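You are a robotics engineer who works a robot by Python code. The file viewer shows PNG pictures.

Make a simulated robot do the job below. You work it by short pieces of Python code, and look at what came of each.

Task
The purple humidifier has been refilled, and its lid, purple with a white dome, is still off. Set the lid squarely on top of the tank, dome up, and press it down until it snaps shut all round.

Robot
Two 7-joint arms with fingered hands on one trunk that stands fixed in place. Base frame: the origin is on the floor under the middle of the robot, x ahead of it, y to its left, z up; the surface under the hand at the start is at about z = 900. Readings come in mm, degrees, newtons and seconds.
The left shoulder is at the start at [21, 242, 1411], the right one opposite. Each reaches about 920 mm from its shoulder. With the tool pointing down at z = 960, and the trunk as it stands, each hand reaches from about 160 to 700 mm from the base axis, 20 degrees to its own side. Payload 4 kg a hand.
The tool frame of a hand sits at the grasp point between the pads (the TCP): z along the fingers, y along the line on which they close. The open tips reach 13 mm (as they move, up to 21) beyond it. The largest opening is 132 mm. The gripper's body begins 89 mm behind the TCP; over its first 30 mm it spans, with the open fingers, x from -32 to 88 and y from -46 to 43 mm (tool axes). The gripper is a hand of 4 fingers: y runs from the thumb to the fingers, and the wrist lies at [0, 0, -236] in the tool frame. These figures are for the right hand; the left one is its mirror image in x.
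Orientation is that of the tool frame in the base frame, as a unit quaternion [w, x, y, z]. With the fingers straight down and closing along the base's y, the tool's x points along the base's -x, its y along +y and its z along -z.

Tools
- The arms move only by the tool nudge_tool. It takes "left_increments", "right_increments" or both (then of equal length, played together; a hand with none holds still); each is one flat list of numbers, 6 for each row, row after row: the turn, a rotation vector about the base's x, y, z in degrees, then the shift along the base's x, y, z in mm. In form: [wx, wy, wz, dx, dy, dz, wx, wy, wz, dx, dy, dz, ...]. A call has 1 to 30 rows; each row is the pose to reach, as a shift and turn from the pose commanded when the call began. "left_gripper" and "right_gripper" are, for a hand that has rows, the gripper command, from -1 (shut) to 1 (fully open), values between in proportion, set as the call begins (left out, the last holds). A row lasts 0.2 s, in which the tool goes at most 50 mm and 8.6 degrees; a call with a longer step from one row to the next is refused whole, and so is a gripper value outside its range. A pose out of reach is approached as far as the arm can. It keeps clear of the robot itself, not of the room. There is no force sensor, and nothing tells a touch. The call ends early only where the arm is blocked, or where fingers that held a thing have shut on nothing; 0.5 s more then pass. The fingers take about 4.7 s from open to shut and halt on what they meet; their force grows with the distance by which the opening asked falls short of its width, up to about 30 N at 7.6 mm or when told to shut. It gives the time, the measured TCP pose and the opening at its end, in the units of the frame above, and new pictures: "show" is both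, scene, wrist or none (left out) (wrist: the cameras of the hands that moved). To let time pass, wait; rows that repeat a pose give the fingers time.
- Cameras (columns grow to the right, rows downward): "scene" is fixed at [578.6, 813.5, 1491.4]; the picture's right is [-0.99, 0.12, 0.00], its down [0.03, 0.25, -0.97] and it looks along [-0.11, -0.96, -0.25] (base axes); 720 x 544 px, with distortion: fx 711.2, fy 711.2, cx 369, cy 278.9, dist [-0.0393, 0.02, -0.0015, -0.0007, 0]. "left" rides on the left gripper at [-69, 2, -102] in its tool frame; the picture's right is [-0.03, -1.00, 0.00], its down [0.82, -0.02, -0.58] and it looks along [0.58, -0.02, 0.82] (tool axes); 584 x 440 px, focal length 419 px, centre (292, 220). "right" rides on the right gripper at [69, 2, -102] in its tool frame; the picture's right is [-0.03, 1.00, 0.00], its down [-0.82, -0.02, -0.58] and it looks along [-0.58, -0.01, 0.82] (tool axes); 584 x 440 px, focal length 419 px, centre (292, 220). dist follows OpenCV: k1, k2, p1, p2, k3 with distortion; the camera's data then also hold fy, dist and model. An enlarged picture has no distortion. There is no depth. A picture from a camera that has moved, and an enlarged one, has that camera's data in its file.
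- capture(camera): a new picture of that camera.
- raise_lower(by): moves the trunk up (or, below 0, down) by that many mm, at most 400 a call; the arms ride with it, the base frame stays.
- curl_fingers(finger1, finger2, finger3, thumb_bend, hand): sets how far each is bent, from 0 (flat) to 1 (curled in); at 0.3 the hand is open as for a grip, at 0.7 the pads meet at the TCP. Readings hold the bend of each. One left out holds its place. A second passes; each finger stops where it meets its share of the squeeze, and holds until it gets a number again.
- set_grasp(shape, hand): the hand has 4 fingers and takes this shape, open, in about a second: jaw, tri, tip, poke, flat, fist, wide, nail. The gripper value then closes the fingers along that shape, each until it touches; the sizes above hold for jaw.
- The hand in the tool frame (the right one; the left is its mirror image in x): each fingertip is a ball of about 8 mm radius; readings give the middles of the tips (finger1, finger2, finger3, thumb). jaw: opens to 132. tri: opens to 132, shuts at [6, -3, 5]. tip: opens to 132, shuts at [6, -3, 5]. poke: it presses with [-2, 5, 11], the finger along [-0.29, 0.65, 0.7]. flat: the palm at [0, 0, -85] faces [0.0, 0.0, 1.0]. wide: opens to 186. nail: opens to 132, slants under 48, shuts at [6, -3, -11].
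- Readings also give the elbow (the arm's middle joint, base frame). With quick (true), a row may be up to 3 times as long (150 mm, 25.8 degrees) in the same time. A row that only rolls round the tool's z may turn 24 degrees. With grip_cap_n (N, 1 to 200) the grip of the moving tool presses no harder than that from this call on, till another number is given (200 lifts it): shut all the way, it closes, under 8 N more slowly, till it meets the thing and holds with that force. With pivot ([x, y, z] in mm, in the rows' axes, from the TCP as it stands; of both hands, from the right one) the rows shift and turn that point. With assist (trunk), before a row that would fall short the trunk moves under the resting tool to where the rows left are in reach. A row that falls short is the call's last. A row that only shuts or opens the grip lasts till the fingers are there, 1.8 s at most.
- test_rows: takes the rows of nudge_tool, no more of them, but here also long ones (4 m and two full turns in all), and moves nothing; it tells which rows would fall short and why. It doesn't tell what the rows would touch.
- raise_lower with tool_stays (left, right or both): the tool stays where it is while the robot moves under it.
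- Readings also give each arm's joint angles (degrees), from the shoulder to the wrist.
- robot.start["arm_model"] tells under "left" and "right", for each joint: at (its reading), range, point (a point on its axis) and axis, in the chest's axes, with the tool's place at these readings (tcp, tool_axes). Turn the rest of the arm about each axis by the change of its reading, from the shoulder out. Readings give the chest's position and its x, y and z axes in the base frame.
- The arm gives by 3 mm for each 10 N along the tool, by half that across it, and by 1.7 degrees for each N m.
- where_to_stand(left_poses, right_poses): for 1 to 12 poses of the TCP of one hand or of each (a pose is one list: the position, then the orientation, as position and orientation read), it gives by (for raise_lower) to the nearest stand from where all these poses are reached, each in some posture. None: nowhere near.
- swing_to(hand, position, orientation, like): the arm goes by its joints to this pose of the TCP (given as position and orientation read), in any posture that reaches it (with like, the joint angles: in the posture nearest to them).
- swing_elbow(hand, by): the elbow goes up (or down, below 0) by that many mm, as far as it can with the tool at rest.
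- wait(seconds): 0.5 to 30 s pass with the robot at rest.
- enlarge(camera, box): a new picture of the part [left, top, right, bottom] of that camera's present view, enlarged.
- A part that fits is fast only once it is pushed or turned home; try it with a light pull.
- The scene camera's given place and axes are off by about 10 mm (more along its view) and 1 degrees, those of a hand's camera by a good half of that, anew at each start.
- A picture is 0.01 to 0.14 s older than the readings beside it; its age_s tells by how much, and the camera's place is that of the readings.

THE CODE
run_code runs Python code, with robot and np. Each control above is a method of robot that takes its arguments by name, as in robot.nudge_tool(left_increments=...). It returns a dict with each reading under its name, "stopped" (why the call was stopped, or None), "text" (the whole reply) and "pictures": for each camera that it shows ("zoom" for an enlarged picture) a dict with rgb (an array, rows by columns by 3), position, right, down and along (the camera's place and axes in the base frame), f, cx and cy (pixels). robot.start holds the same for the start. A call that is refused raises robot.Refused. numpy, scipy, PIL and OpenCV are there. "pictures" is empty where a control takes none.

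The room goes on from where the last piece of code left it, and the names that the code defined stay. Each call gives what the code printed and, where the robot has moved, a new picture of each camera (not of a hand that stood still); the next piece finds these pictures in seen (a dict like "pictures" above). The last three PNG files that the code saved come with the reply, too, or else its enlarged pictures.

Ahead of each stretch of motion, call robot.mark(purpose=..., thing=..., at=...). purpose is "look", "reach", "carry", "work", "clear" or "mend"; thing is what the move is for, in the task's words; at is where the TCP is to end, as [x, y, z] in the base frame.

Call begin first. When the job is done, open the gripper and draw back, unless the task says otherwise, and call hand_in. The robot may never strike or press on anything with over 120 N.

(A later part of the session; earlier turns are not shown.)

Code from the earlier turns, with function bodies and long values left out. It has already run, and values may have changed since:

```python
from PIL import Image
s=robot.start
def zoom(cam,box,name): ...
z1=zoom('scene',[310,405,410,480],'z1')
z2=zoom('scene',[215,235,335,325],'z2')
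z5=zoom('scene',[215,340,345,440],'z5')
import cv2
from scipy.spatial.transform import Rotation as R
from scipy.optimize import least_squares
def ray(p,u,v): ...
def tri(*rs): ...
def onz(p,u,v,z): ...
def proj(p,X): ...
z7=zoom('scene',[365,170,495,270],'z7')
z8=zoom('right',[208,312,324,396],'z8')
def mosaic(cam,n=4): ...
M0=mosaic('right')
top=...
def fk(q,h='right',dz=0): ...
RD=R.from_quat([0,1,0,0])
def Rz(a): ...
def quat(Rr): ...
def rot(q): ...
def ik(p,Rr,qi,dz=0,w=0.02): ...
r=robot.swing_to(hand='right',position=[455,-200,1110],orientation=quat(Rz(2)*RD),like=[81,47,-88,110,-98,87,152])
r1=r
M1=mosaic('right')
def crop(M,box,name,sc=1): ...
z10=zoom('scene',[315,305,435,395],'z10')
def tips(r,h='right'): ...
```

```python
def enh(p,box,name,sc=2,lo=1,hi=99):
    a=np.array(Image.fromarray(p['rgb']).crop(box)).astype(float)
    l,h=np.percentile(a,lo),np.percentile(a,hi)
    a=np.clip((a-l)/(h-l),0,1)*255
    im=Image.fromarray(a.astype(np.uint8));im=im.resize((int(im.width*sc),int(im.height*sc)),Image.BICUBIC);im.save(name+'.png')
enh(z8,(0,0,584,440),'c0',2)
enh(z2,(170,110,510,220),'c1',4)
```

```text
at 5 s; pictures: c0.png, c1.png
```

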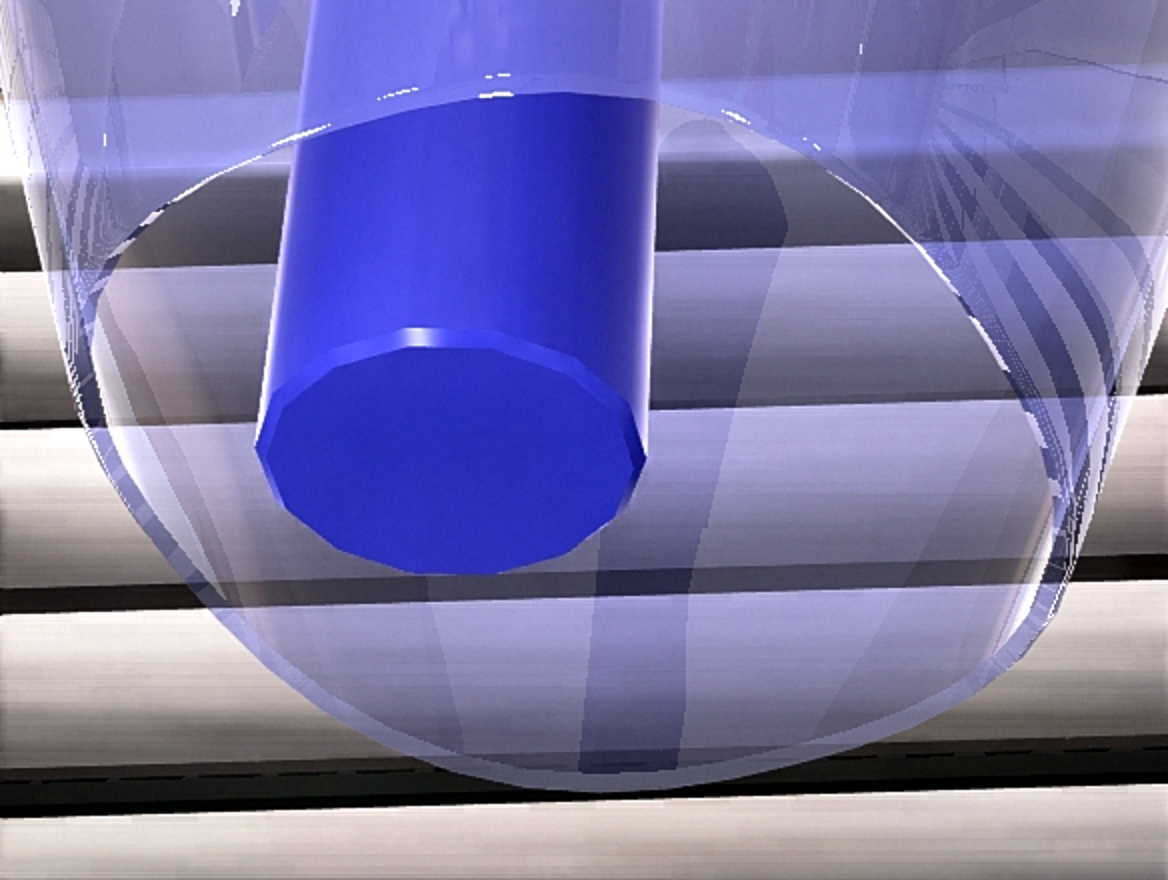

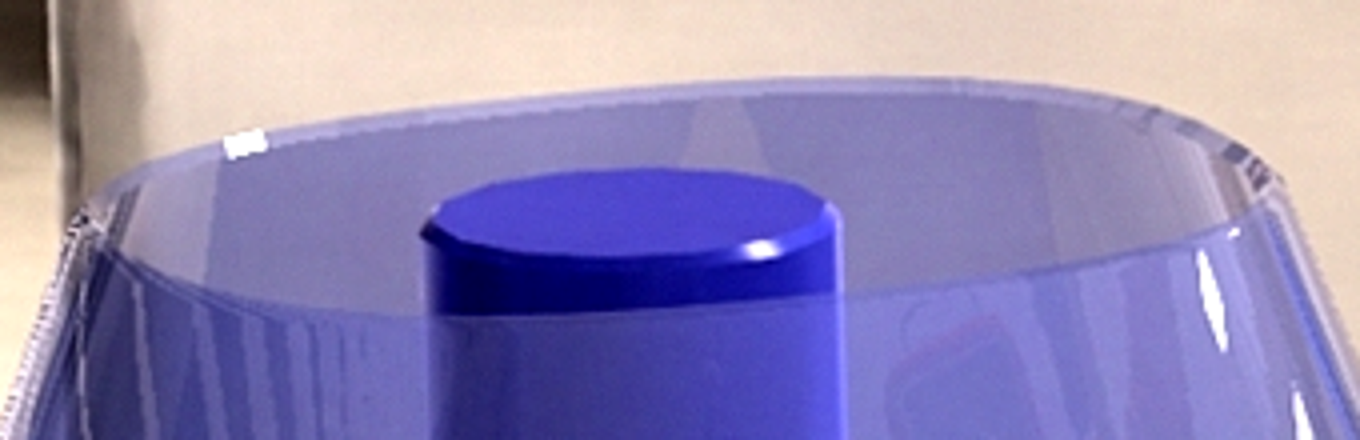

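```python
def A(l,off=(0,0),sc=1): return np.array(l,float)/sc+np.array(off)
def camcorr(p,c,extra=None):
    B=np.array([p['right'],p['down'],p['along']]).T
    U,_,Vt=np.linalg.svd(B);B=U@Vt
    pos=np.array(p['position'])+B@c[3:6];B=B@R.from_rotvec(np.radians(c[:3])).as_matrix()
    if extra is not None:
        pos=pos+extra[3:];B=R.from_rotvec(np.radians(extra[:3])).as_matrix()@B
    d=dict(p);d.update(position=pos,right=B[:,0],down=B[:,1],along=B[:,2]);return d
def rays(p,uv):
    uv=np.atleast_2d(uv)
    d=np.outer((uv[:,0]-p['cx'])/p['f'],p['right'])+np.outer((uv[:,1]-p['cy'])/p['f'],p['down'])+p['along']
    return d/np.linalg.norm(d,axis=1)[:,None]
TH=np.linspace(0,2*np.pi,241)
def oval(cx,cy,z,ang,a,b,n):
    rr=(np.abs(np.cos(TH)/a)**n+np.abs(np.sin(TH)/b)**n)**(-1/n)
    return np.c_[cx+rr*np.cos(TH+np.radians(ang)),cy+rr*np.sin(TH+np.radians(ang)),np.full(len(TH),z)]
def cdist(p,C,uv):
    Q=proj(p,C);a=Q[:-1];e=Q[1:]-a
    d=uv[:,None,:]-a[None];t=np.clip((d*e).sum(2)/(e*e).sum(1),0,1)
    D=np.linalg.norm(d-t[...,None]*e,axis=2);k=D.argmin(1);i=np.arange(len(uv))
    return (d[i,k,0]*e[k,1]-d[i,k,1]*e[k,0])/np.linalg.norm(e[k],axis=1)
rin8=A([(565,92),(495,97),(400,108),(330,126),(270,150),(215,180),(160,215),(115,262),(97,305),(92,345),(105,420),(135,485),(180,550),(228,603),(280,655),(350,705),(410,737),(465,756),(580,773),(675,769),(810,743),(900,712),(990,660),(1030,615),(1052,540),(1052,490),(1030,420),(1003,368),(970,318),(920,252),(875,205),(828,172),(745,126),(655,99)],sc=2)
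rout8=A([(85,425),(110,480),(150,545),(205,607),(270,670),(340,720),(420,762),(500,781),(600,792),(700,785),(810,761),(900,730),(970,698),(1020,662),(1055,615)],sc=2)
rin2=A([(130,260),(200,290),(300,308),(440,316),(560,315),(700,308),(835,297),(950,283),(1050,267),(1150,248),(1220,225),(1252,200),(1230,160),(1170,125),(1040,100),(900,93),(730,96),(600,105),(450,122),(330,140),(225,160),(150,190),(110,225)],(170,110),4)
rout2=A([(150,163),(225,137),(330,120),(450,103),(600,87),(730,79),(900,75),(1040,82),(1150,100),(1220,130),(1280,178),(80,215)],(170,110),4)
lb1=A([(655,78),(597,82),(537,95),(480,124),(430,171),(393,231),(373,292),(360,362),(356,440),(360,510),(711,80),(766,93),(817,121),(854,164)],(900,0))
lt1=A([(665,111),(608,115),(551,127),(495,155),(447,199),(411,257),(390,315),(378,380),(373,450),(376,520),(424,651),(461,682),(503,700),(548,708),(595,709),(640,707),(686,698),(732,679),(777,646),(815,601),(842,555),(720,113),(774,125),(823,151),(860,195),(882,252),(890,340),(878,438)],(900,0))
ltz=A(top)
lbz=A([(127,322),(133,350),(152,372),(185,390),(222,400),(262,404),(330,403),(400,398),(460,391),(500,379),(532,362),(553,341),(559,318)])
lb0=A([(580,162),(540,164),(495,175),(455,198),(420,232),(398,268),(378,320),(364,375),(358,420)],(1700,60))
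lt0=A([(590,180),(545,184),(500,200),(455,233),(425,275),(398,335),(380,400),(378,450),(395,482),(430,496),(475,499),(520,494)],(1700,60))
db1=A([(649,239),(583,250),(523,281),(474,328),(443,384),(431,443),(712,249),(766,279)],(900,0))
dbz=A([(213,287),(220,308),(243,327),(280,339),(325,344),(372,342),(415,333),(450,317),(468,298),(471,277)])
sil={3:A([(28,49),(75,59),(120,85),(160,130),(178,180),(170,228)],(0,350)),2:A([(240,520),(200,526),(285,530),(325,553),(350,590),(353,620)],(0,350)),
     0:A([(392,59),(350,69),(302,95),(268,130),(250,168),(245,205)],(1936,250)),1:A([(213,553),(178,558),(145,575),(117,600),(103,628),(101,655),(255,558)],(1936,250))}
P0=dict(sc=np.zeros(6),hc=np.zeros(6),e0=np.zeros(6),e1=np.zeros(6),fr=[8.],tape=[456,-226,496,-226,456,-80,496,-80,974],k1=[541,-368,974],k2=[593,-349,968],tube=[608,-465,1192],
  lid=[481,-153,2,984,43,35,2.5],lb=[974,46,38],dome=[481,-153,27],rim=[610,-455,1192,20,43,35,2.5,2])
def pack(P): return np.concatenate([np.array(v,float) for v in P.values()])
def unpack(x,P):
    o={};i=0
    for k,v in P.items(): o[k]=x[i:i+len(v)];i+=len(v)
    return o
def res(P):
    o={}
    S=lambda p:camcorr(p,P['sc']);c0=camcorr(M0,P['hc'],P['e0']);c8=camcorr(z8,P['hc'],P['e0']);c1=camcorr(M1,P['hc'],P['e1'])
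    o['prior']=np.r_[P['sc']/[1,1,1,10,10,15],P['hc']/[.6,.6,.6,6,6,8],P['e0']/[.07,.07,.07,.4,.4,.4],P['e1']/[.07,.07,.07,.4,.4,.4],(P['fr']-8)/.4]
    o['sf']=np.r_[(proj(S(z7),tips(s,'left')[[0,1,3]])-A([(392,456),(572,453),(259,322)])).ravel(),(proj(S(z7),tips(s)[1:])-A([(164,202),(98,136),(207,135)])).ravel(),(proj(S(z10),tips(r1))-A([(454,405),(301,414),(221,209),(356,202)])).ravel()]/3
    cc=camcorr(M1,P['hc']);T=tips(r1)
    o['hf']=np.concatenate([np.linalg.norm(np.cross(T[k]-cc['position'],rays(cc,v)),axis=1)-P['fr'] for k,v in sil.items()])/1.0
    tp=np.c_[P['tape'][:8].reshape(4,2),np.full(4,P['tape'][8])]
    o['tape']=np.r_[(proj(S(z1),tp)-A([(396,149),(217,158),(486,492),(281,506)])).ravel(),(proj(c0,tp[:2])-A([(240,273),(207,421)],(1700,60))).ravel(),(proj(c1,tp)-A([(79,283),(96,558),(1183,272),(1102,547)],(900,0))).ravel()]/1.5
    kk=np.array([P['k1'],P['k2']])
    o['knob']=np.r_[(proj(S(z5),kk)-A([(518,282.5),(346,337)])).ravel(),(proj(c1,kk)-A([(141,463),(377,692)],(0,350))).ravel(),(proj(c0,kk)-A([(598,245),(656,392)],(780,400))).ravel()]/1.5
    o['tube']=np.r_[(proj(S(z2),P['tube'])-A([(632,212)],(170,110),4)).ravel(),(proj(c8,P['tube'])-A([(451,463)],sc=2)).ravel()]/1.5
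    L=P['lid'];Ct=oval(L[0],L[1],L[3],L[2],*L[4:]);Cb=oval(L[0],L[1],P['lb'][0],L[2],P['lb'][1],P['lb'][2],L[6]);Cd=oval(*P['dome'][:2],L[3],0,P['dome'][2],P['dome'][2],2)
    o['lid']=np.r_[cdist(c1,Ct,lt1),cdist(S(z1),Ct,ltz),cdist(c0,Ct,lt0),cdist(c1,Cb,lb1),cdist(S(z1),Cb,lbz),cdist(c0,Cb,lb0)]/2.5
    o['dome']=np.r_[cdist(c1,Cd,db1),cdist(S(z1),Cd,dbz)]/2.5
    m=P['rim'];Ci=oval(*m[:7]);Co=oval(*m[:4],m[4]+m[7],m[5]+m[7],m[6])
    o['rim']=np.r_[cdist(c8,Ci,rin8),cdist(c8,Co,rout8),2*cdist(S(z2),Ci,rin2),2*cdist(S(z2),Co,rout2)]/2.5
    return o
def solve(res,P0):
    sol=least_squares(lambda x:np.concatenate(list(res(unpack(x,P0)).values())),pack(P0),loss='soft_l1',x_scale='jac')
    P=unpack(sol.x,P0);sd=unpack(np.sqrt(np.diag(np.linalg.pinv(sol.jac.T@sol.jac))),P0)
    for k in P: print(k,P[k].round(2),'+-',sd[k].round(2))
    print({k:round(float(np.sqrt((v**2).mean())),2) for k,v in res(P).items()})
    return P
P=solve(res,P0)
```

```text
code12:15: RuntimeWarning: divide by zero encountered in power
  rr=(np.abs(np.cos(TH)/a)**n+np.abs(np.sin(TH)/b)**n)**(-1/n)
code3:22: RuntimeWarning: invalid value encountered in matmul
  return np.c_[p['cx']+p['f']*(X@p['right'])/w,p['cy']+p['f']*(X@p['down'])/w]
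code3:21: RuntimeWarning: invalid value encountered in matmul
  w=X@p['along']
code12:15: RuntimeWarning: overflow encountered in power
  rr=(np.abs(np.cos(TH)/a)**n+np.abs(np.sin(TH)/b)**n)**(-1/n)
sc [ 0.03  0.26 -0.04 -3.56  3.09  5.78] +- [0.07 0.09 0.1  1.64 1.22 2.25]
hc [ 0.12  0.06  0.68 -1.26  7.24  7.71] +- [0.16 0.14 0.12 0.51 0.6  0.58]
e0 [ 0.03 -0.01  0.02  0.25  0.13  0.27] +- [0.07 0.07 0.06 0.47 0.41 0.47]
e1 [-0.04 -0.01 -0.01  0.08 -0.23 -0.15] +- [0.08 0.06 0.06 0.35 0.45 0.4 ]
fr [7.9] +- [0.3]
tape [ 460.44 -225.01  500.5  -225.22  460.24  -74.96  500.32  -74.68  975.94] +- [0.52 0.68 0.57 0.7  0.55 0.84 0.59 0.85 0.66]
k1 [ 544.17 -367.89  976.  ] +- [0.67 0.88 0.78]
k2 [ 599.82 -347.3   968.85] +- [0.74 0.92 0.85]
tube [ 607.32 -465.11 1193.06] +- [0.74 0.81 0.67]
lid [ 480.48 -149.92    0.57  983.58   42.44   34.87    2.51] +- [0.5  0.68 0.54 0.63 0.15 0.18 0.03]
lb [975.95  44.85  36.79] +- [0.68 0.19 0.23]
dome [ 480.52 -149.87   27.12] +- [0.53 0.68 0.2 ]
rim [ 602.95 -453.86 1196.36   20.2    42.73   35.04    2.47    2.09] +- [0.63 0.76 0.56 0.7  0.24 0.18 0.05 0.19]
{'prior': 0.51, 'sf': 0.6, 'hf': 0.42, 'tape': 0.49, 'knob': 0.25, 'tube': 0.21, 'lid': 0.49, 'dome': 0.38, 'rim': 0.74}
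at 5 s; pictures: none, as the robot has not moved
```

```python
from scipy.special import comb
cur=r1
def heading(r):
    M=rot(r['right_orientation']).as_matrix();return np.degrees(np.arctan2(-M[1,0],-M[0,0]))
def path(ctrl,n,rv=(0,0,0),r0=0.,r1_=1.):
    C=np.array([cur['right_position']]+list(ctrl),float);C-=C[0];m=len(C)-1;rows=[]
    for i in range(1,n+1):
        t=i/n;t=t*t*(3-2*t)
        p=sum(comb(m,k)*t**k*(1-t)**(m-k)*C[k] for k in range(m+1))
        u=np.clip((t-r0)/(r1_-r0),0,1)
        rows+=list(np.array(rv)*u)+list(p)
    return [float(x) for x in rows]
def rep(r):
    print({k:r[k] for k in ['stopped','time_s','right_position','right_orientation','right_finger_gap','right_fingertips','right_bend','right_joint angles','right_elbow','chest position']},'heading',round(heading(r),2))
def go(rows,**kw):
    global cur
    cur=robot.nudge_tool(right_increments=rows,**kw);rep(cur);return cur
def rvto(a): return np.degrees((Rz(a)*RD*rot(cur['right_orientation']).inv()).as_rotvec())
G=[480.5,-149.9,1006.5]
rows=path([[478,-155,1090],[480.5,-149.9,1065],[480.5,-149.9,1040],G],12,rvto(0.6),0,.7)
t=robot.test_rows(right_increments=rows)['text'];print(t)
if 'fall short:' not in t:
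    robot.mark(purpose='reach',thing='purple lid with white dome',at=G)
    go(rows,right_gripper=0.0)
```

```text
every row is in reach
right fingertips at the last pose, as now bent (base frame): [[460.0, -76.0, 1001.0], [496.0, -76.0, 1001.0], [499.0, -224.0, 1001.0], [463.0, -224.0, 1001.0]]
{'stopped': None, 'time_s': 7.8, 'right_position': [479.9, -148.6, 1007.1], 'right_orientation': [0.0, -0.006, 1.0, -0.001], 'right_finger_gap': 65.4, 'right_fingertips': [[18.8, 40.0, 5.2], [-18.2, 40.2, 4.6], [-19.1, -39.9, 5.6], [18.3, -40.7, 4.8]], 'right_bend': [0.5, 0.5, 0.5, 0.5], 'right_joint angles': [72.4, 35.4, -92.9, 97.2, -106.3, 78.9, 153.0], 'right_elbow': [316.8, -420.2, 1317.4], 'chest position': [2.8, -0.1, 1409.3]} heading 0.69
at 8 s; pictures: scene, right
```

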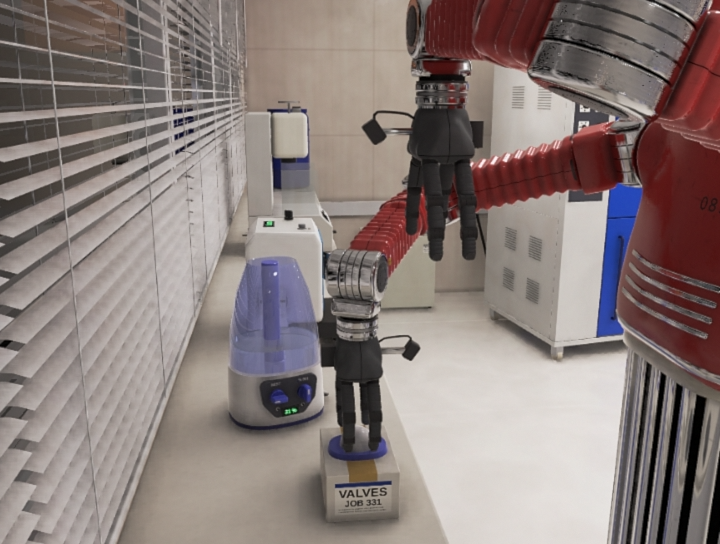

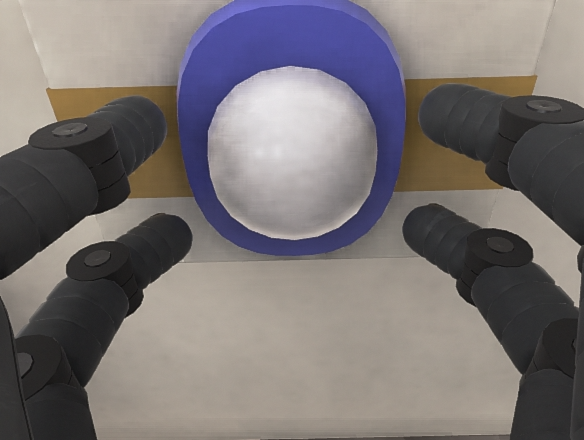

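```python
r2=cur
M2=mosaic('right',2)
def overlay(p,c,curves,name,pts=None,box=None,sc=1):
    im=np.ascontiguousarray(p['rgb'].copy());cc=camcorr(p,c)
    for C in curves:
        for u,v in proj(cc,C)[::3]:
            cv2.circle(im,(int(round(u)),int(round(v))),1,(255,0,0),-1)
    if pts is not None:
        for u,v in proj(cc,pts): cv2.drawMarker(im,(int(round(u)),int(round(v))),(0,255,0),cv2.MARKER_CROSS,12,1)
    crop({'rgb':im},box or (0,0,im.shape[1],im.shape[0]),name,sc)
L=P['lid'];Ct=oval(L[0],L[1],L[3],L[2],*L[4:]);Cb=oval(L[0],L[1],P['lb'][0],L[2],P['lb'][1],P['lb'][2],L[6]);Cd=oval(*P['dome'][:2],L[3],0,P['dome'][2],P['dome'][2],2)
tp=np.c_[P['tape'][:8].reshape(4,2),np.full(4,P['tape'][8])]
overlay(M2,P['hc'],[Ct,Cb,Cd],'c0',np.r_[tp,tips(cur)])
z11=zoom('scene',[300,390,420,480],'z11')
overlay(z11,P['sc'],[Ct,Cb,Cd],'z11',np.r_[tp,tips(cur)])
```

```text
z11 (546, 720, 3) {'position': array([ 578.6,  813.5, 1491.4]), 'right': array([-0.9931,  0.1176,  0.    ]), 'down': array([ 0.0295,  0.2491, -0.968 ]), 'along': array([-0.1138, -0.9613, -0.2509]), 'f': 4249.0, 'cx': 413.7, 'cy': -662.8, 'age_s': 0.04}
at 8 s; pictures: c0.png, z11.png
```

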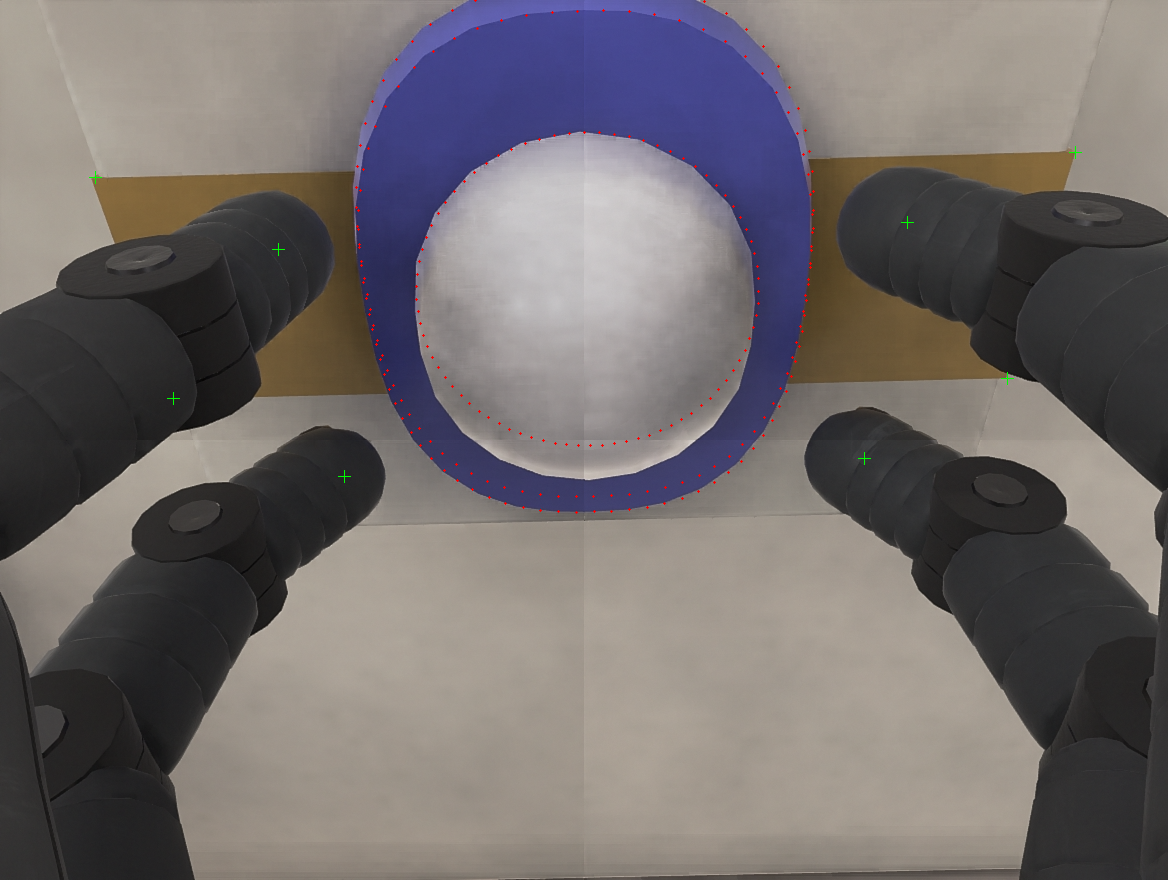

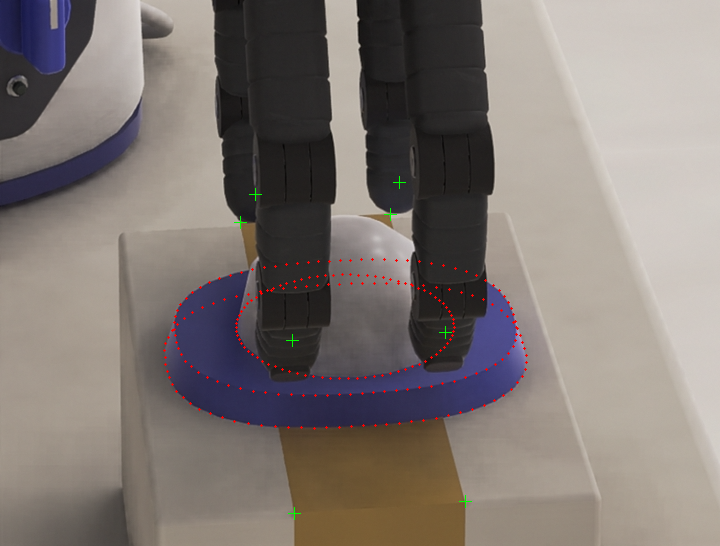

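```python
G=[480.5,-149.8,998.8]
robot.mark(purpose='reach',thing='purple lid with white dome',at=G)
go(path([G],3),right_gripper=-0.2)
go([0.]*6,right_gripper=-1,grip_cap_n=20)
z11=zoom('scene',[300,390,420,480],'z11')
overlay(z11,P['sc'],[Ct,Cb,Cd],'z11',np.r_[tp,tips(cur)])
M3=mosaic('right',2);r3=cur
overlay(M3,P['hc'],[Ct,Cb,Cd],'c0',np.r_[tp,tips(cur)])
```

```text
{'stopped': None, 'time_s': 8.9, 'right_position': [479.6, -151.0, 998.6], 'right_orientation': [-0.001, -0.006, 1.0, -0.001], 'right_finger_gap': 51.3, 'right_fingertips': [[17.9, 34.3, 5.3], [-17.1, 32.4, 5.1], [-18.4, -34.2, 4.5], [18.2, -34.2, 5.4]], 'right_bend': [0.55, 0.55, 0.55, 0.54], 'right_joint angles': [71.7, 35.3, -93.1, 96.5, -106.8, 78.2, 152.6], 'right_elbow': [309.3, -419.2, 1313.2], 'chest position': [2.7, -0.2, 1409.3]} heading 0.69
{'stopped': None, 'time_s': 10.4, 'right_position': [479.8, -151.0, 998.6], 'right_orientation': [-0.001, -0.006, 1.0, -0.001], 'right_finger_gap': 32.5, 'right_fingertips': [[17.9, 23.6, 5.0], [-18.0, 23.0, 5.5], [-18.0, -22.9, 5.3], [18.2, -22.7, 5.1]], 'right_bend': [0.61, 0.61, 0.61, 0.6], 'right_joint angles': [71.7, 35.4, -93.1, 96.5, -106.8, 78.2, 152.6], 'right_elbow': [309.3, -419.2, 1313.2], 'chest position': [2.8, -0.1, 1409.3]} heading 0.69
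z11 (546, 720, 3) {'position': array([ 578.6,  813.5, 1491.4]), 'right': array([-0.9931,  0.1176,  0.    ]), 'down': array([ 0.0295,  0.2491, -0.968 ]), 'along': array([-0.1138, -0.9613, -0.2509]), 'f': 4249.0, 'cx': 413.7, 'cy': -662.8, 'age_s': 0.016}
at 10 s; pictures: scene, right, z11.png, c0.png
```

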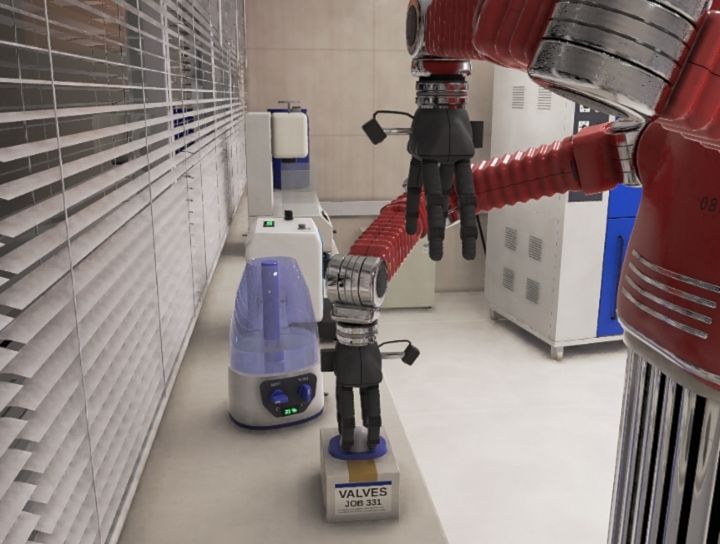

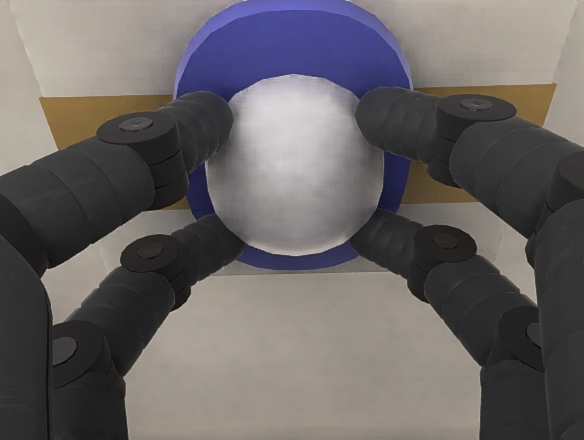

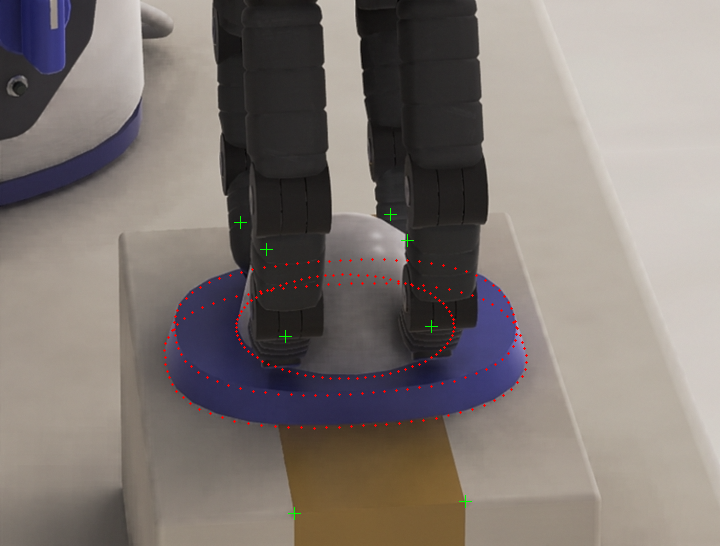

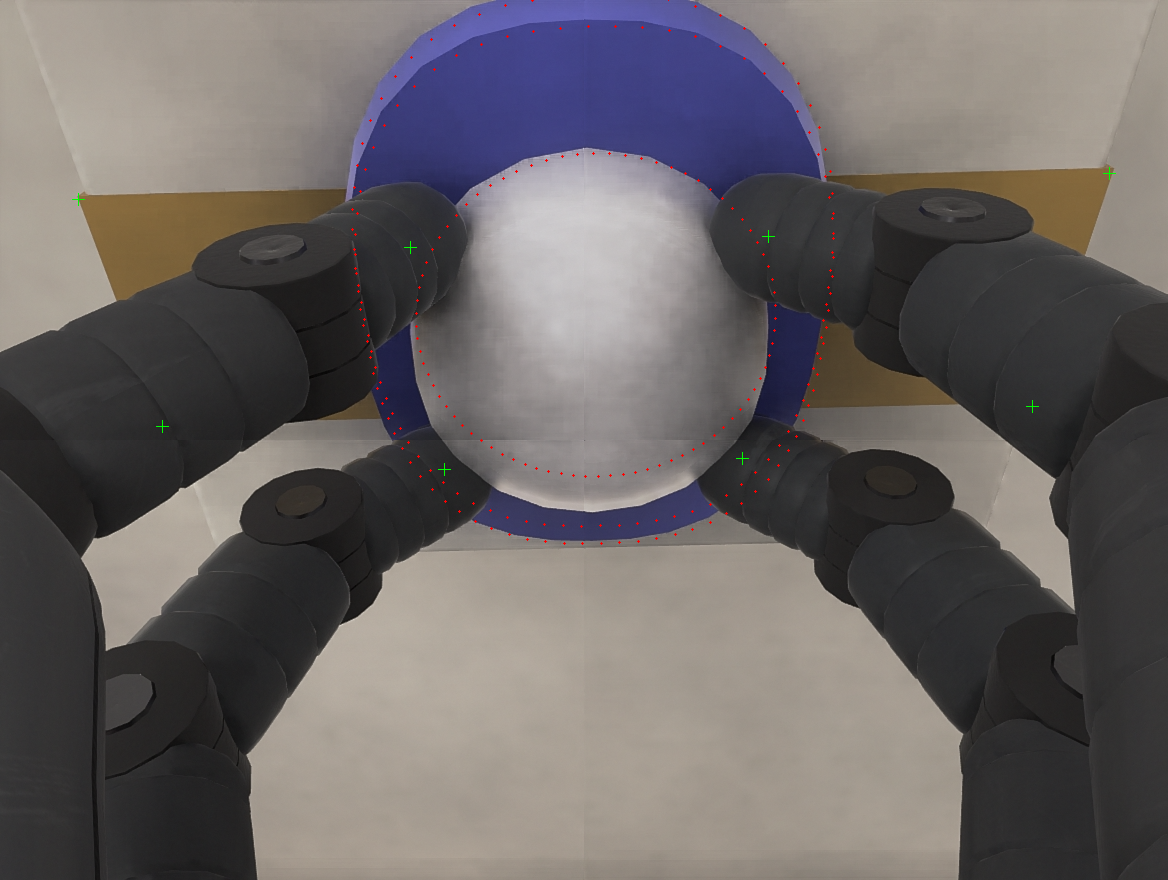

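```python
robot.mark(purpose='carry',thing='purple lid with white dome',at=[603,-454,1219])
go(path([[480,-151,1015],[481,-158,1035]],5))
M4=mosaic('right',2);r4=cur
def lidcurves(T,Rr):
    f=lambda C:Rr.apply(C)+T
    return [f(oval(0,0,7.63,0,42.44,34.87,2.51)),f(oval(0,0,0,0,44.85,36.79,2.51)),f(oval(0,0,7.63,0,27.12,27.12,2))]
def lidpose(r,g):
    Rr=rot(r['right_orientation'])*RD.inv()
    return np.array(r['right_position'])+Rr.apply(g[:3]),Rr*R.from_rotvec(np.radians(g[3:]))
g=np.array([0,0,-22.6,0,0,0.])
cv=lidcurves(*lidpose(cur,g))
overlay(M4,P['hc'],cv,'c0',tips(cur))
z11=zoom('scene',[300,375,420,465],'z11')
overlay(z11,P['sc'],cv,'z11',tips(cur))
```

```text
{'stopped': None, 'time_s': 11.7, 'right_position': [481.7, -158.7, 1034.7], 'right_orientation': [-0.001, -0.006, 1.0, -0.001], 'right_finger_gap': 32.5, 'right_fingertips': [[17.9, 23.6, 5.0], [-18.0, 23.0, 5.5], [-18.0, -22.9, 5.3], [18.2, -22.7, 5.1]], 'right_bend': [0.61, 0.61, 0.61, 0.6], 'right_joint angles': [74.4, 37.4, -91.3, 99.4, -104.2, 81.5, 152.6], 'right_elbow': [308.7, -433.5, 1330.7], 'chest position': [2.8, -0.1, 1409.3]} heading 0.69
z11 (546, 720, 3) {'position': array([ 578.6,  813.5, 1491.4]), 'right': array([-0.9931,  0.1176,  0.    ]), 'down': array([ 0.0295,  0.2491, -0.968 ]), 'along': array([-0.1138, -0.9613, -0.2509]), 'f': 4252.0, 'cx': 413.5, 'cy': -573.0, 'age_s': 0.02}
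at 12 s; pictures: scene, right, c0.png, z11.png
```

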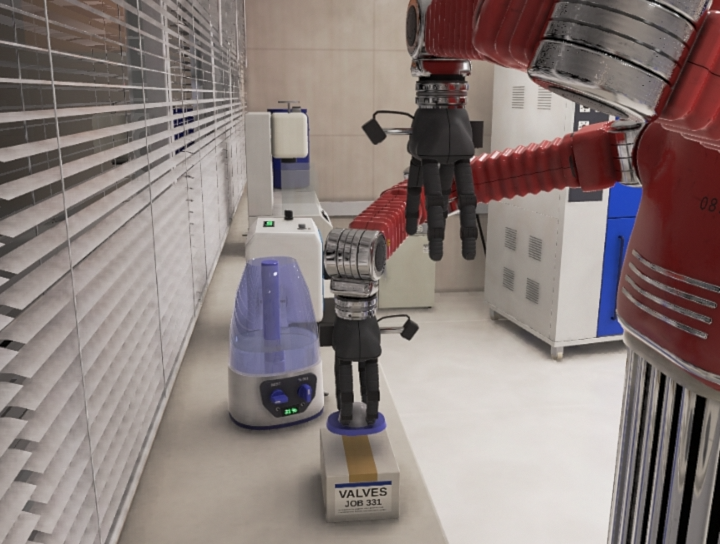

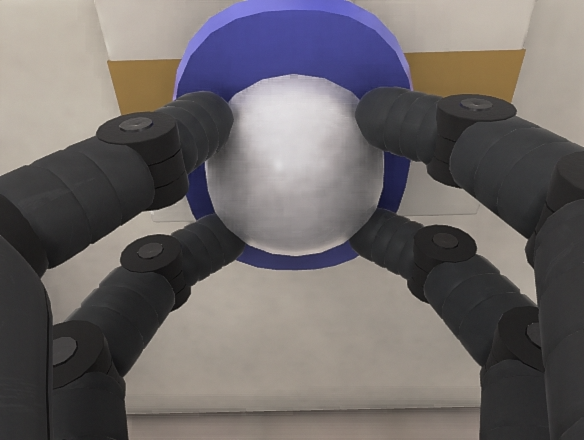

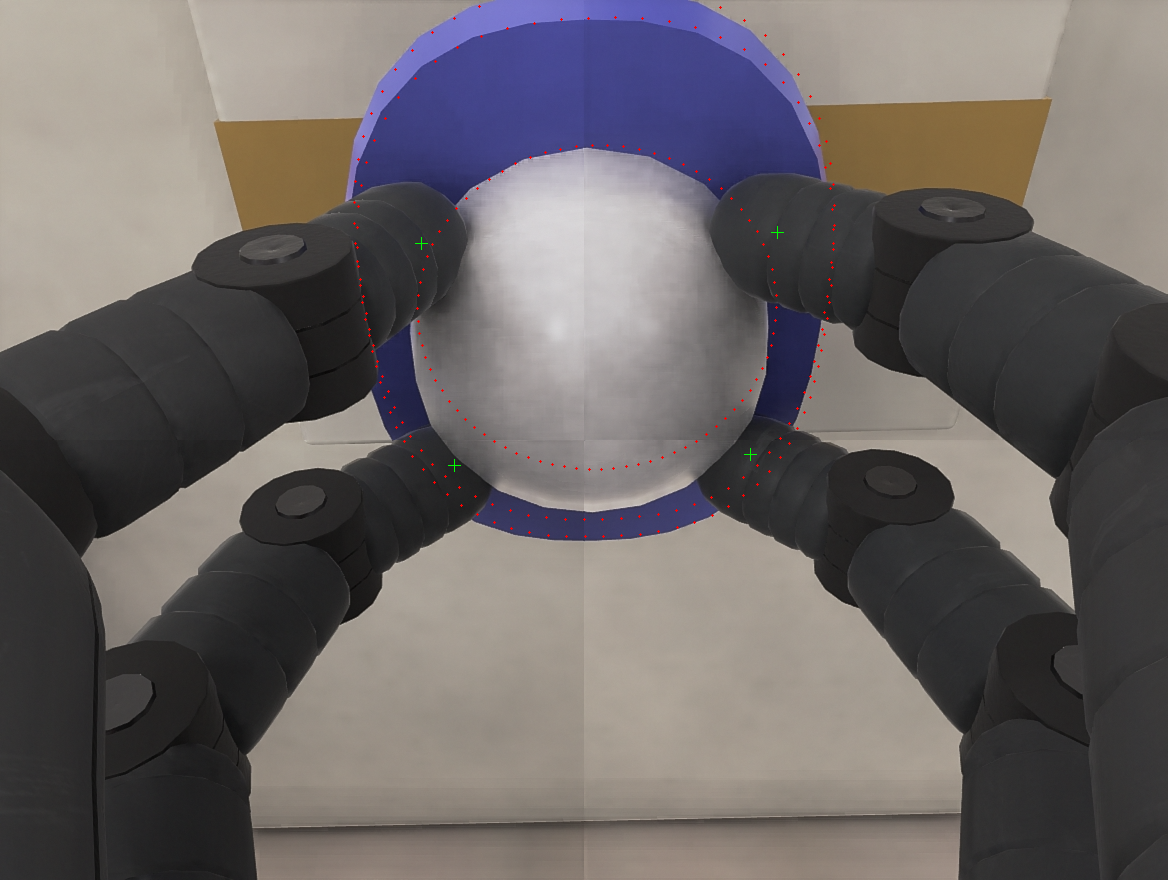

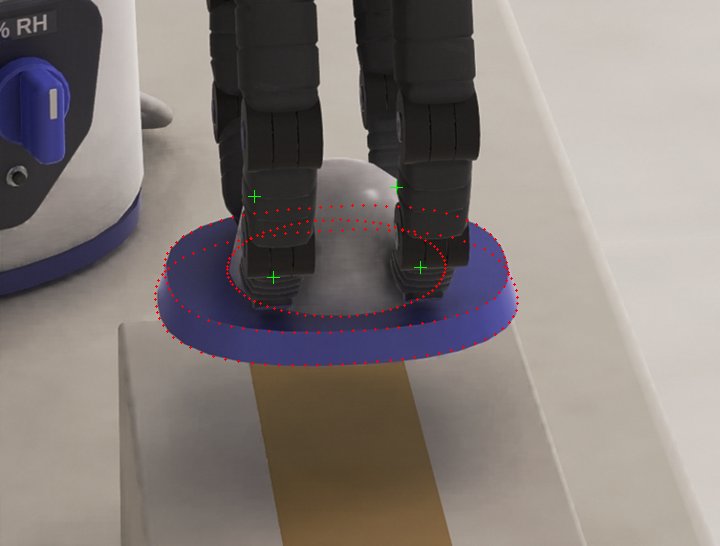

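```python
H=[603,-453.5,1240]
rows=path([[484,-190,1110],[510,-270,1270],[603,-420,1285],[603,-453.5,1275],H],24,rvto(20.3),0.15,.85)
W=np.array(rows).reshape(-1,6)[:,3:]+cur['right_position']
print(np.c_[W.round(),np.hypot(W[:,0]-603,W[:,1]+454).round(),(W[:,2]-22.6-1196.4).round()], np.linalg.norm(np.diff(W,axis=0),axis=1).max())
t=robot.test_rows(right_increments=rows)['text'];print(t)
```

```text
[[ 482. -160. 1037.  318. -182.]
 [ 482. -162. 1042.  316. -177.]
 [ 483. -166. 1052.  312. -167.]
 [ 484. -173. 1066.  305. -153.]
 [ 486. -183. 1085.  295. -134.]
 [ 490. -195. 1106.  282. -113.]
 [ 496. -212. 1131.  265.  -88.]
 [ 504. -232. 1157.  243.  -62.]
 [ 514. -255. 1182.  218.  -37.]
 [ 526. -281. 1205.  190.  -14.]
 [ 538. -308. 1226.  160.    7.]
 [ 552. -335. 1242.  129.   23.]
 [ 564. -362. 1254.  100.   35.]
 [ 575. -385. 1262.   74.   43.]
 [ 585. -406. 1266.   52.   47.]
 [ 592. -422. 1266.   34.   47.]
 [ 597. -434. 1265.   21.   46.]
 [ 600. -443. 1261.   11.   42.]
 [ 602. -448. 1256.    6.   37.]
 [ 603. -451. 1252.    3.   33.]
 [ 603. -453. 1247.    1.   28.]
 [ 603. -453. 1243.    1.   24.]
 [ 603. -453. 1241.    1.   22.]
 [ 603. -454. 1240.    0.   21.]] 36.77267874577598
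every row is in reach
right fingertips at the last pose, as now bent (base frame): [[577.0, -437.0, 1235.0], [612.0, -425.0, 1235.0], [628.0, -468.0, 1235.0], [593.0, -481.0, 1235.0]]
at 12 s; pictures: scene
```

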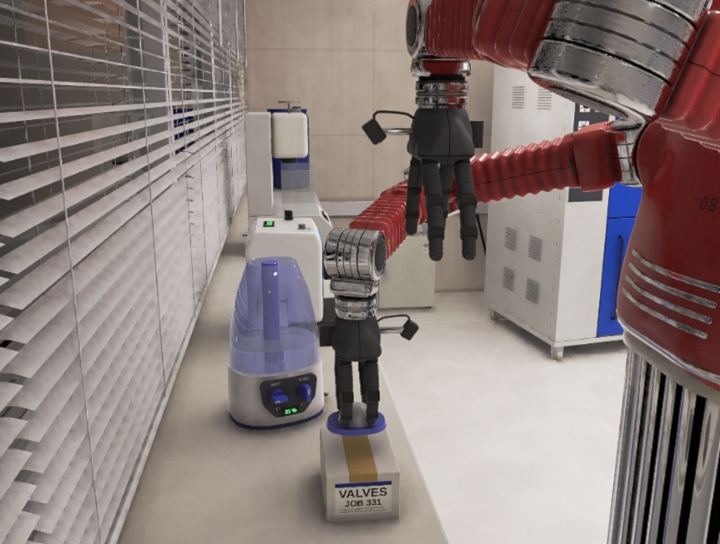

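```python
go(rows);r5=cur
m=P['rim'];Ci=oval(*m[:7]);Co=oval(*m[:4],m[4]+m[7],m[5]+m[7],m[6])
M5=mosaic('right',2)
cv=lidcurves(*lidpose(cur,g))
overlay(M5,P['hc'],cv+[Co],'c0',tips(cur))
z12=zoom('scene',[212,210,332,300],'z12')
overlay(z12,P['sc'],cv+[Co],'z12o',tips(cur),box=(150,100,560,400),sc=2.5)
```

```text
{'stopped': None, 'time_s': 17.0, 'right_position': [602.8, -451.9, 1240.0], 'right_orientation': [0.002, -0.178, 0.984, -0.002], 'right_finger_gap': 32.5, 'right_fingertips': [[17.9, 23.6, 5.0], [-18.0, 23.0, 5.5], [-18.0, -22.9, 5.3], [18.2, -22.7, 5.1]], 'right_bend': [0.61, 0.61, 0.61, 0.6], 'right_joint angles': [93.3, 48.2, -82.8, 59.8, -93.4, 99.1, 80.9], 'right_elbow': [279.5, -484.7, 1430.1], 'chest position': [2.2, -0.1, 1408.0]} heading 20.51
z12 (546, 720, 3) {'position': array([ 578.6,  813.5, 1491.4]), 'right': array([-0.9931,  0.1176,  0.    ]), 'down': array([ 0.0295,  0.2491, -0.968 ]), 'along': array([-0.1138, -0.9613, -0.2509]), 'f': 4258.0, 'cx': 941.5, 'cy': 416.0, 'age_s': 0.021}
at 17 s; pictures: scene, right, c0.png, z12.png, z12o.png
```

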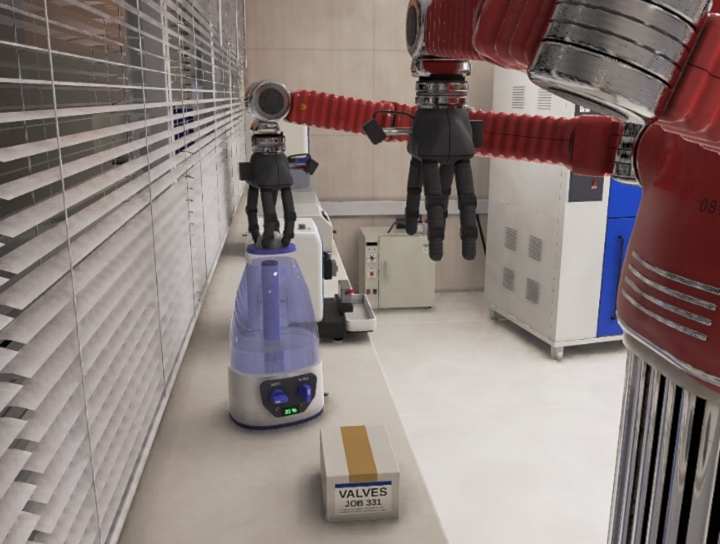

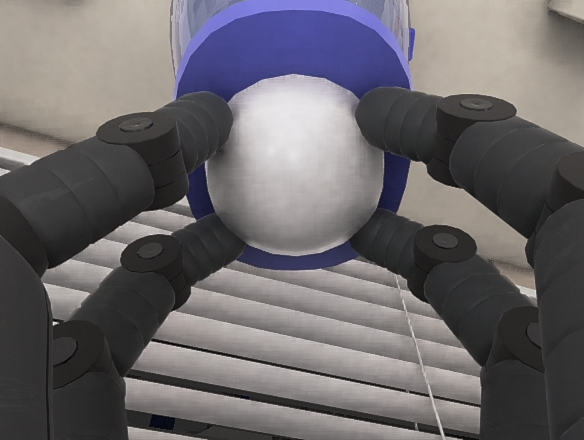

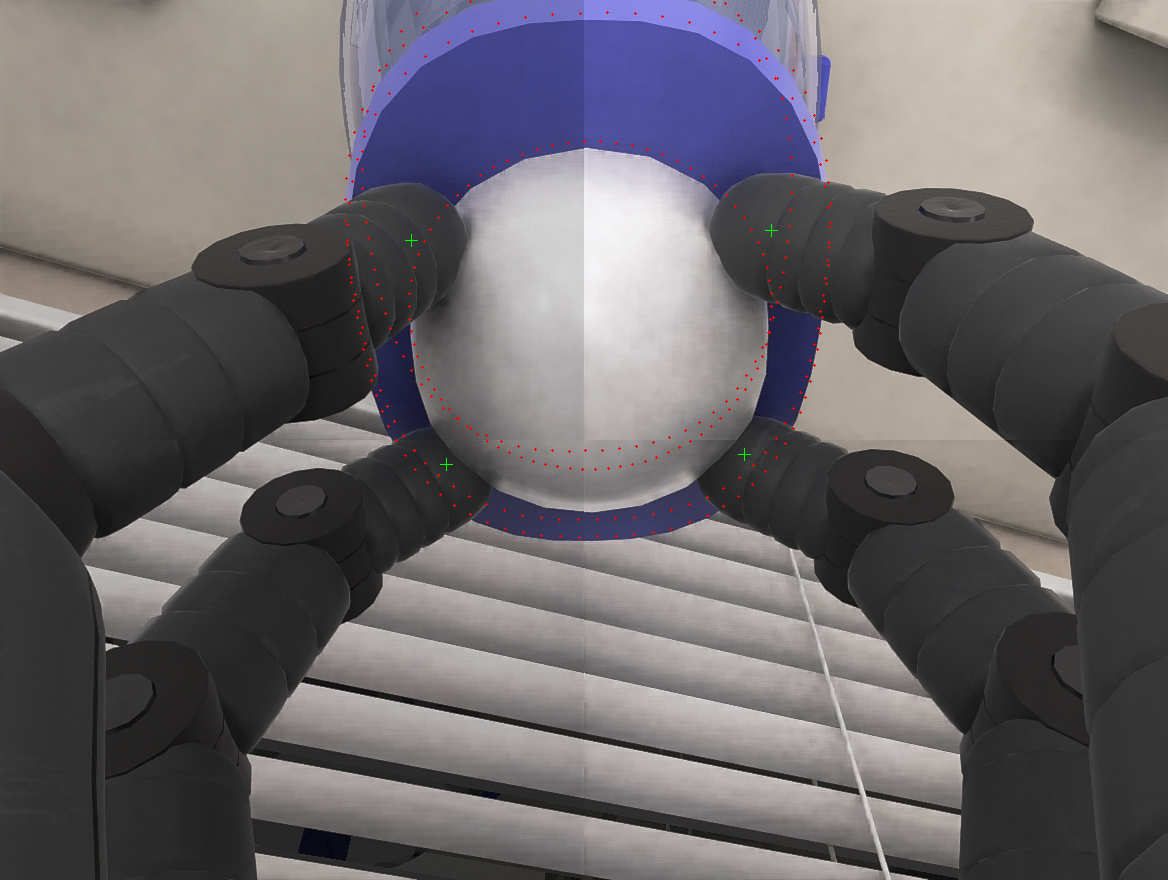

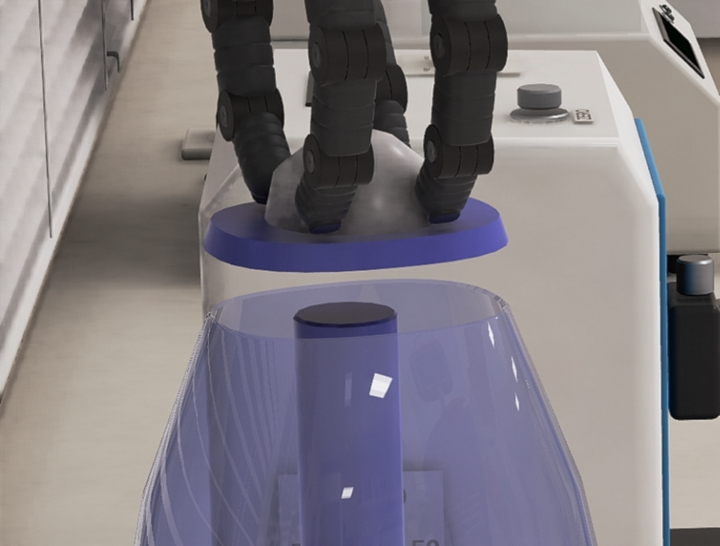

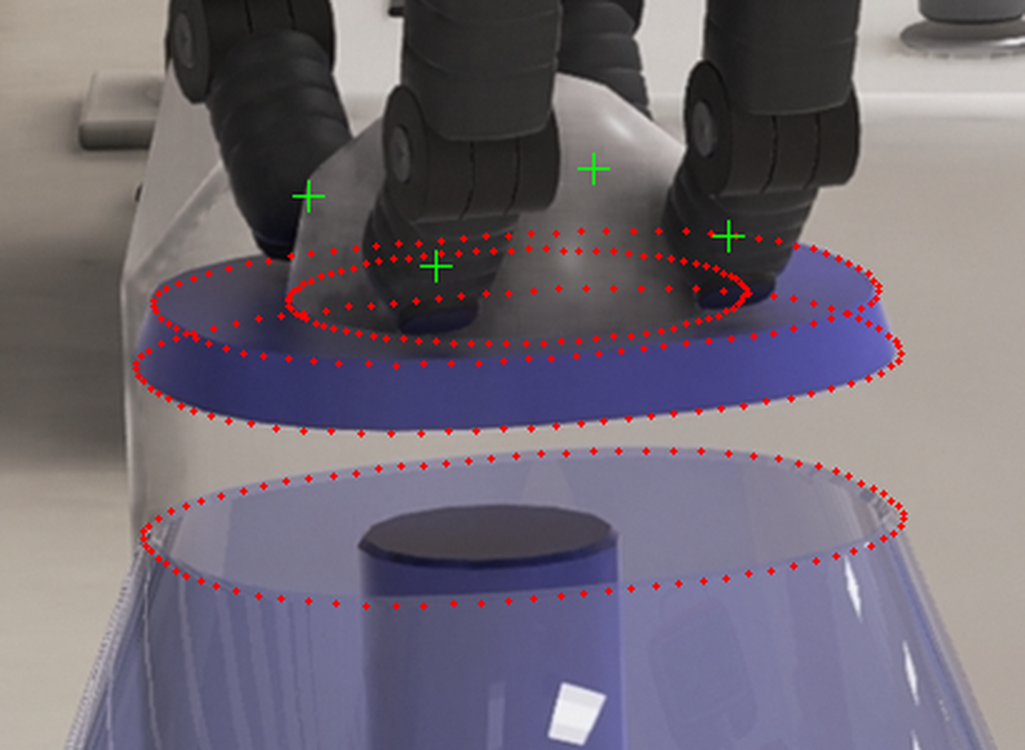

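```python
go(path([[602.9,-453.2,1232],[602.9,-453.2,1219.5]],6,rvto(20.3)*0.7));r6=cur
def look(tag=''):
    global M6,z13
    M6=mosaic('right',2)
    cv=lidcurves(*lidpose(cur,g))
    overlay(M6,P['hc'],cv+[Co],'c0',tips(cur))
    z13=robot.enlarge(camera='scene',box=[212,210,332,300])['pictures']['zoom']
    crop(z13,(150,130,560,430),'z13',2.5)
    overlay(z13,P['sc'],cv+[Co],'z13o',tips(cur),box=(150,130,560,430),sc=2.5)
look()
```

```text
{'stopped': None, 'time_s': 18.7, 'right_position': [604.9, -454.3, 1219.3], 'right_orientation': [0.0, -0.178, 0.984, 0.002], 'right_finger_gap': 32.6, 'right_fingertips': [[17.9, 23.6, 5.0], [-18.0, 23.0, 5.5], [-18.0, -22.9, 5.3], [18.2, -22.7, 5.1]], 'right_bend': [0.61, 0.61, 0.61, 0.6], 'right_joint angles': [91.4, 48.4, -82.8, 59.5, -93.3, 97.4, 80.5], 'right_elbow': [282.5, -485.1, 1418.9], 'chest position': [2.0, 0.1, 1408.0]} heading 20.51
at 19 s; pictures: scene, right, c0.png, z13.png, z13o.png
```

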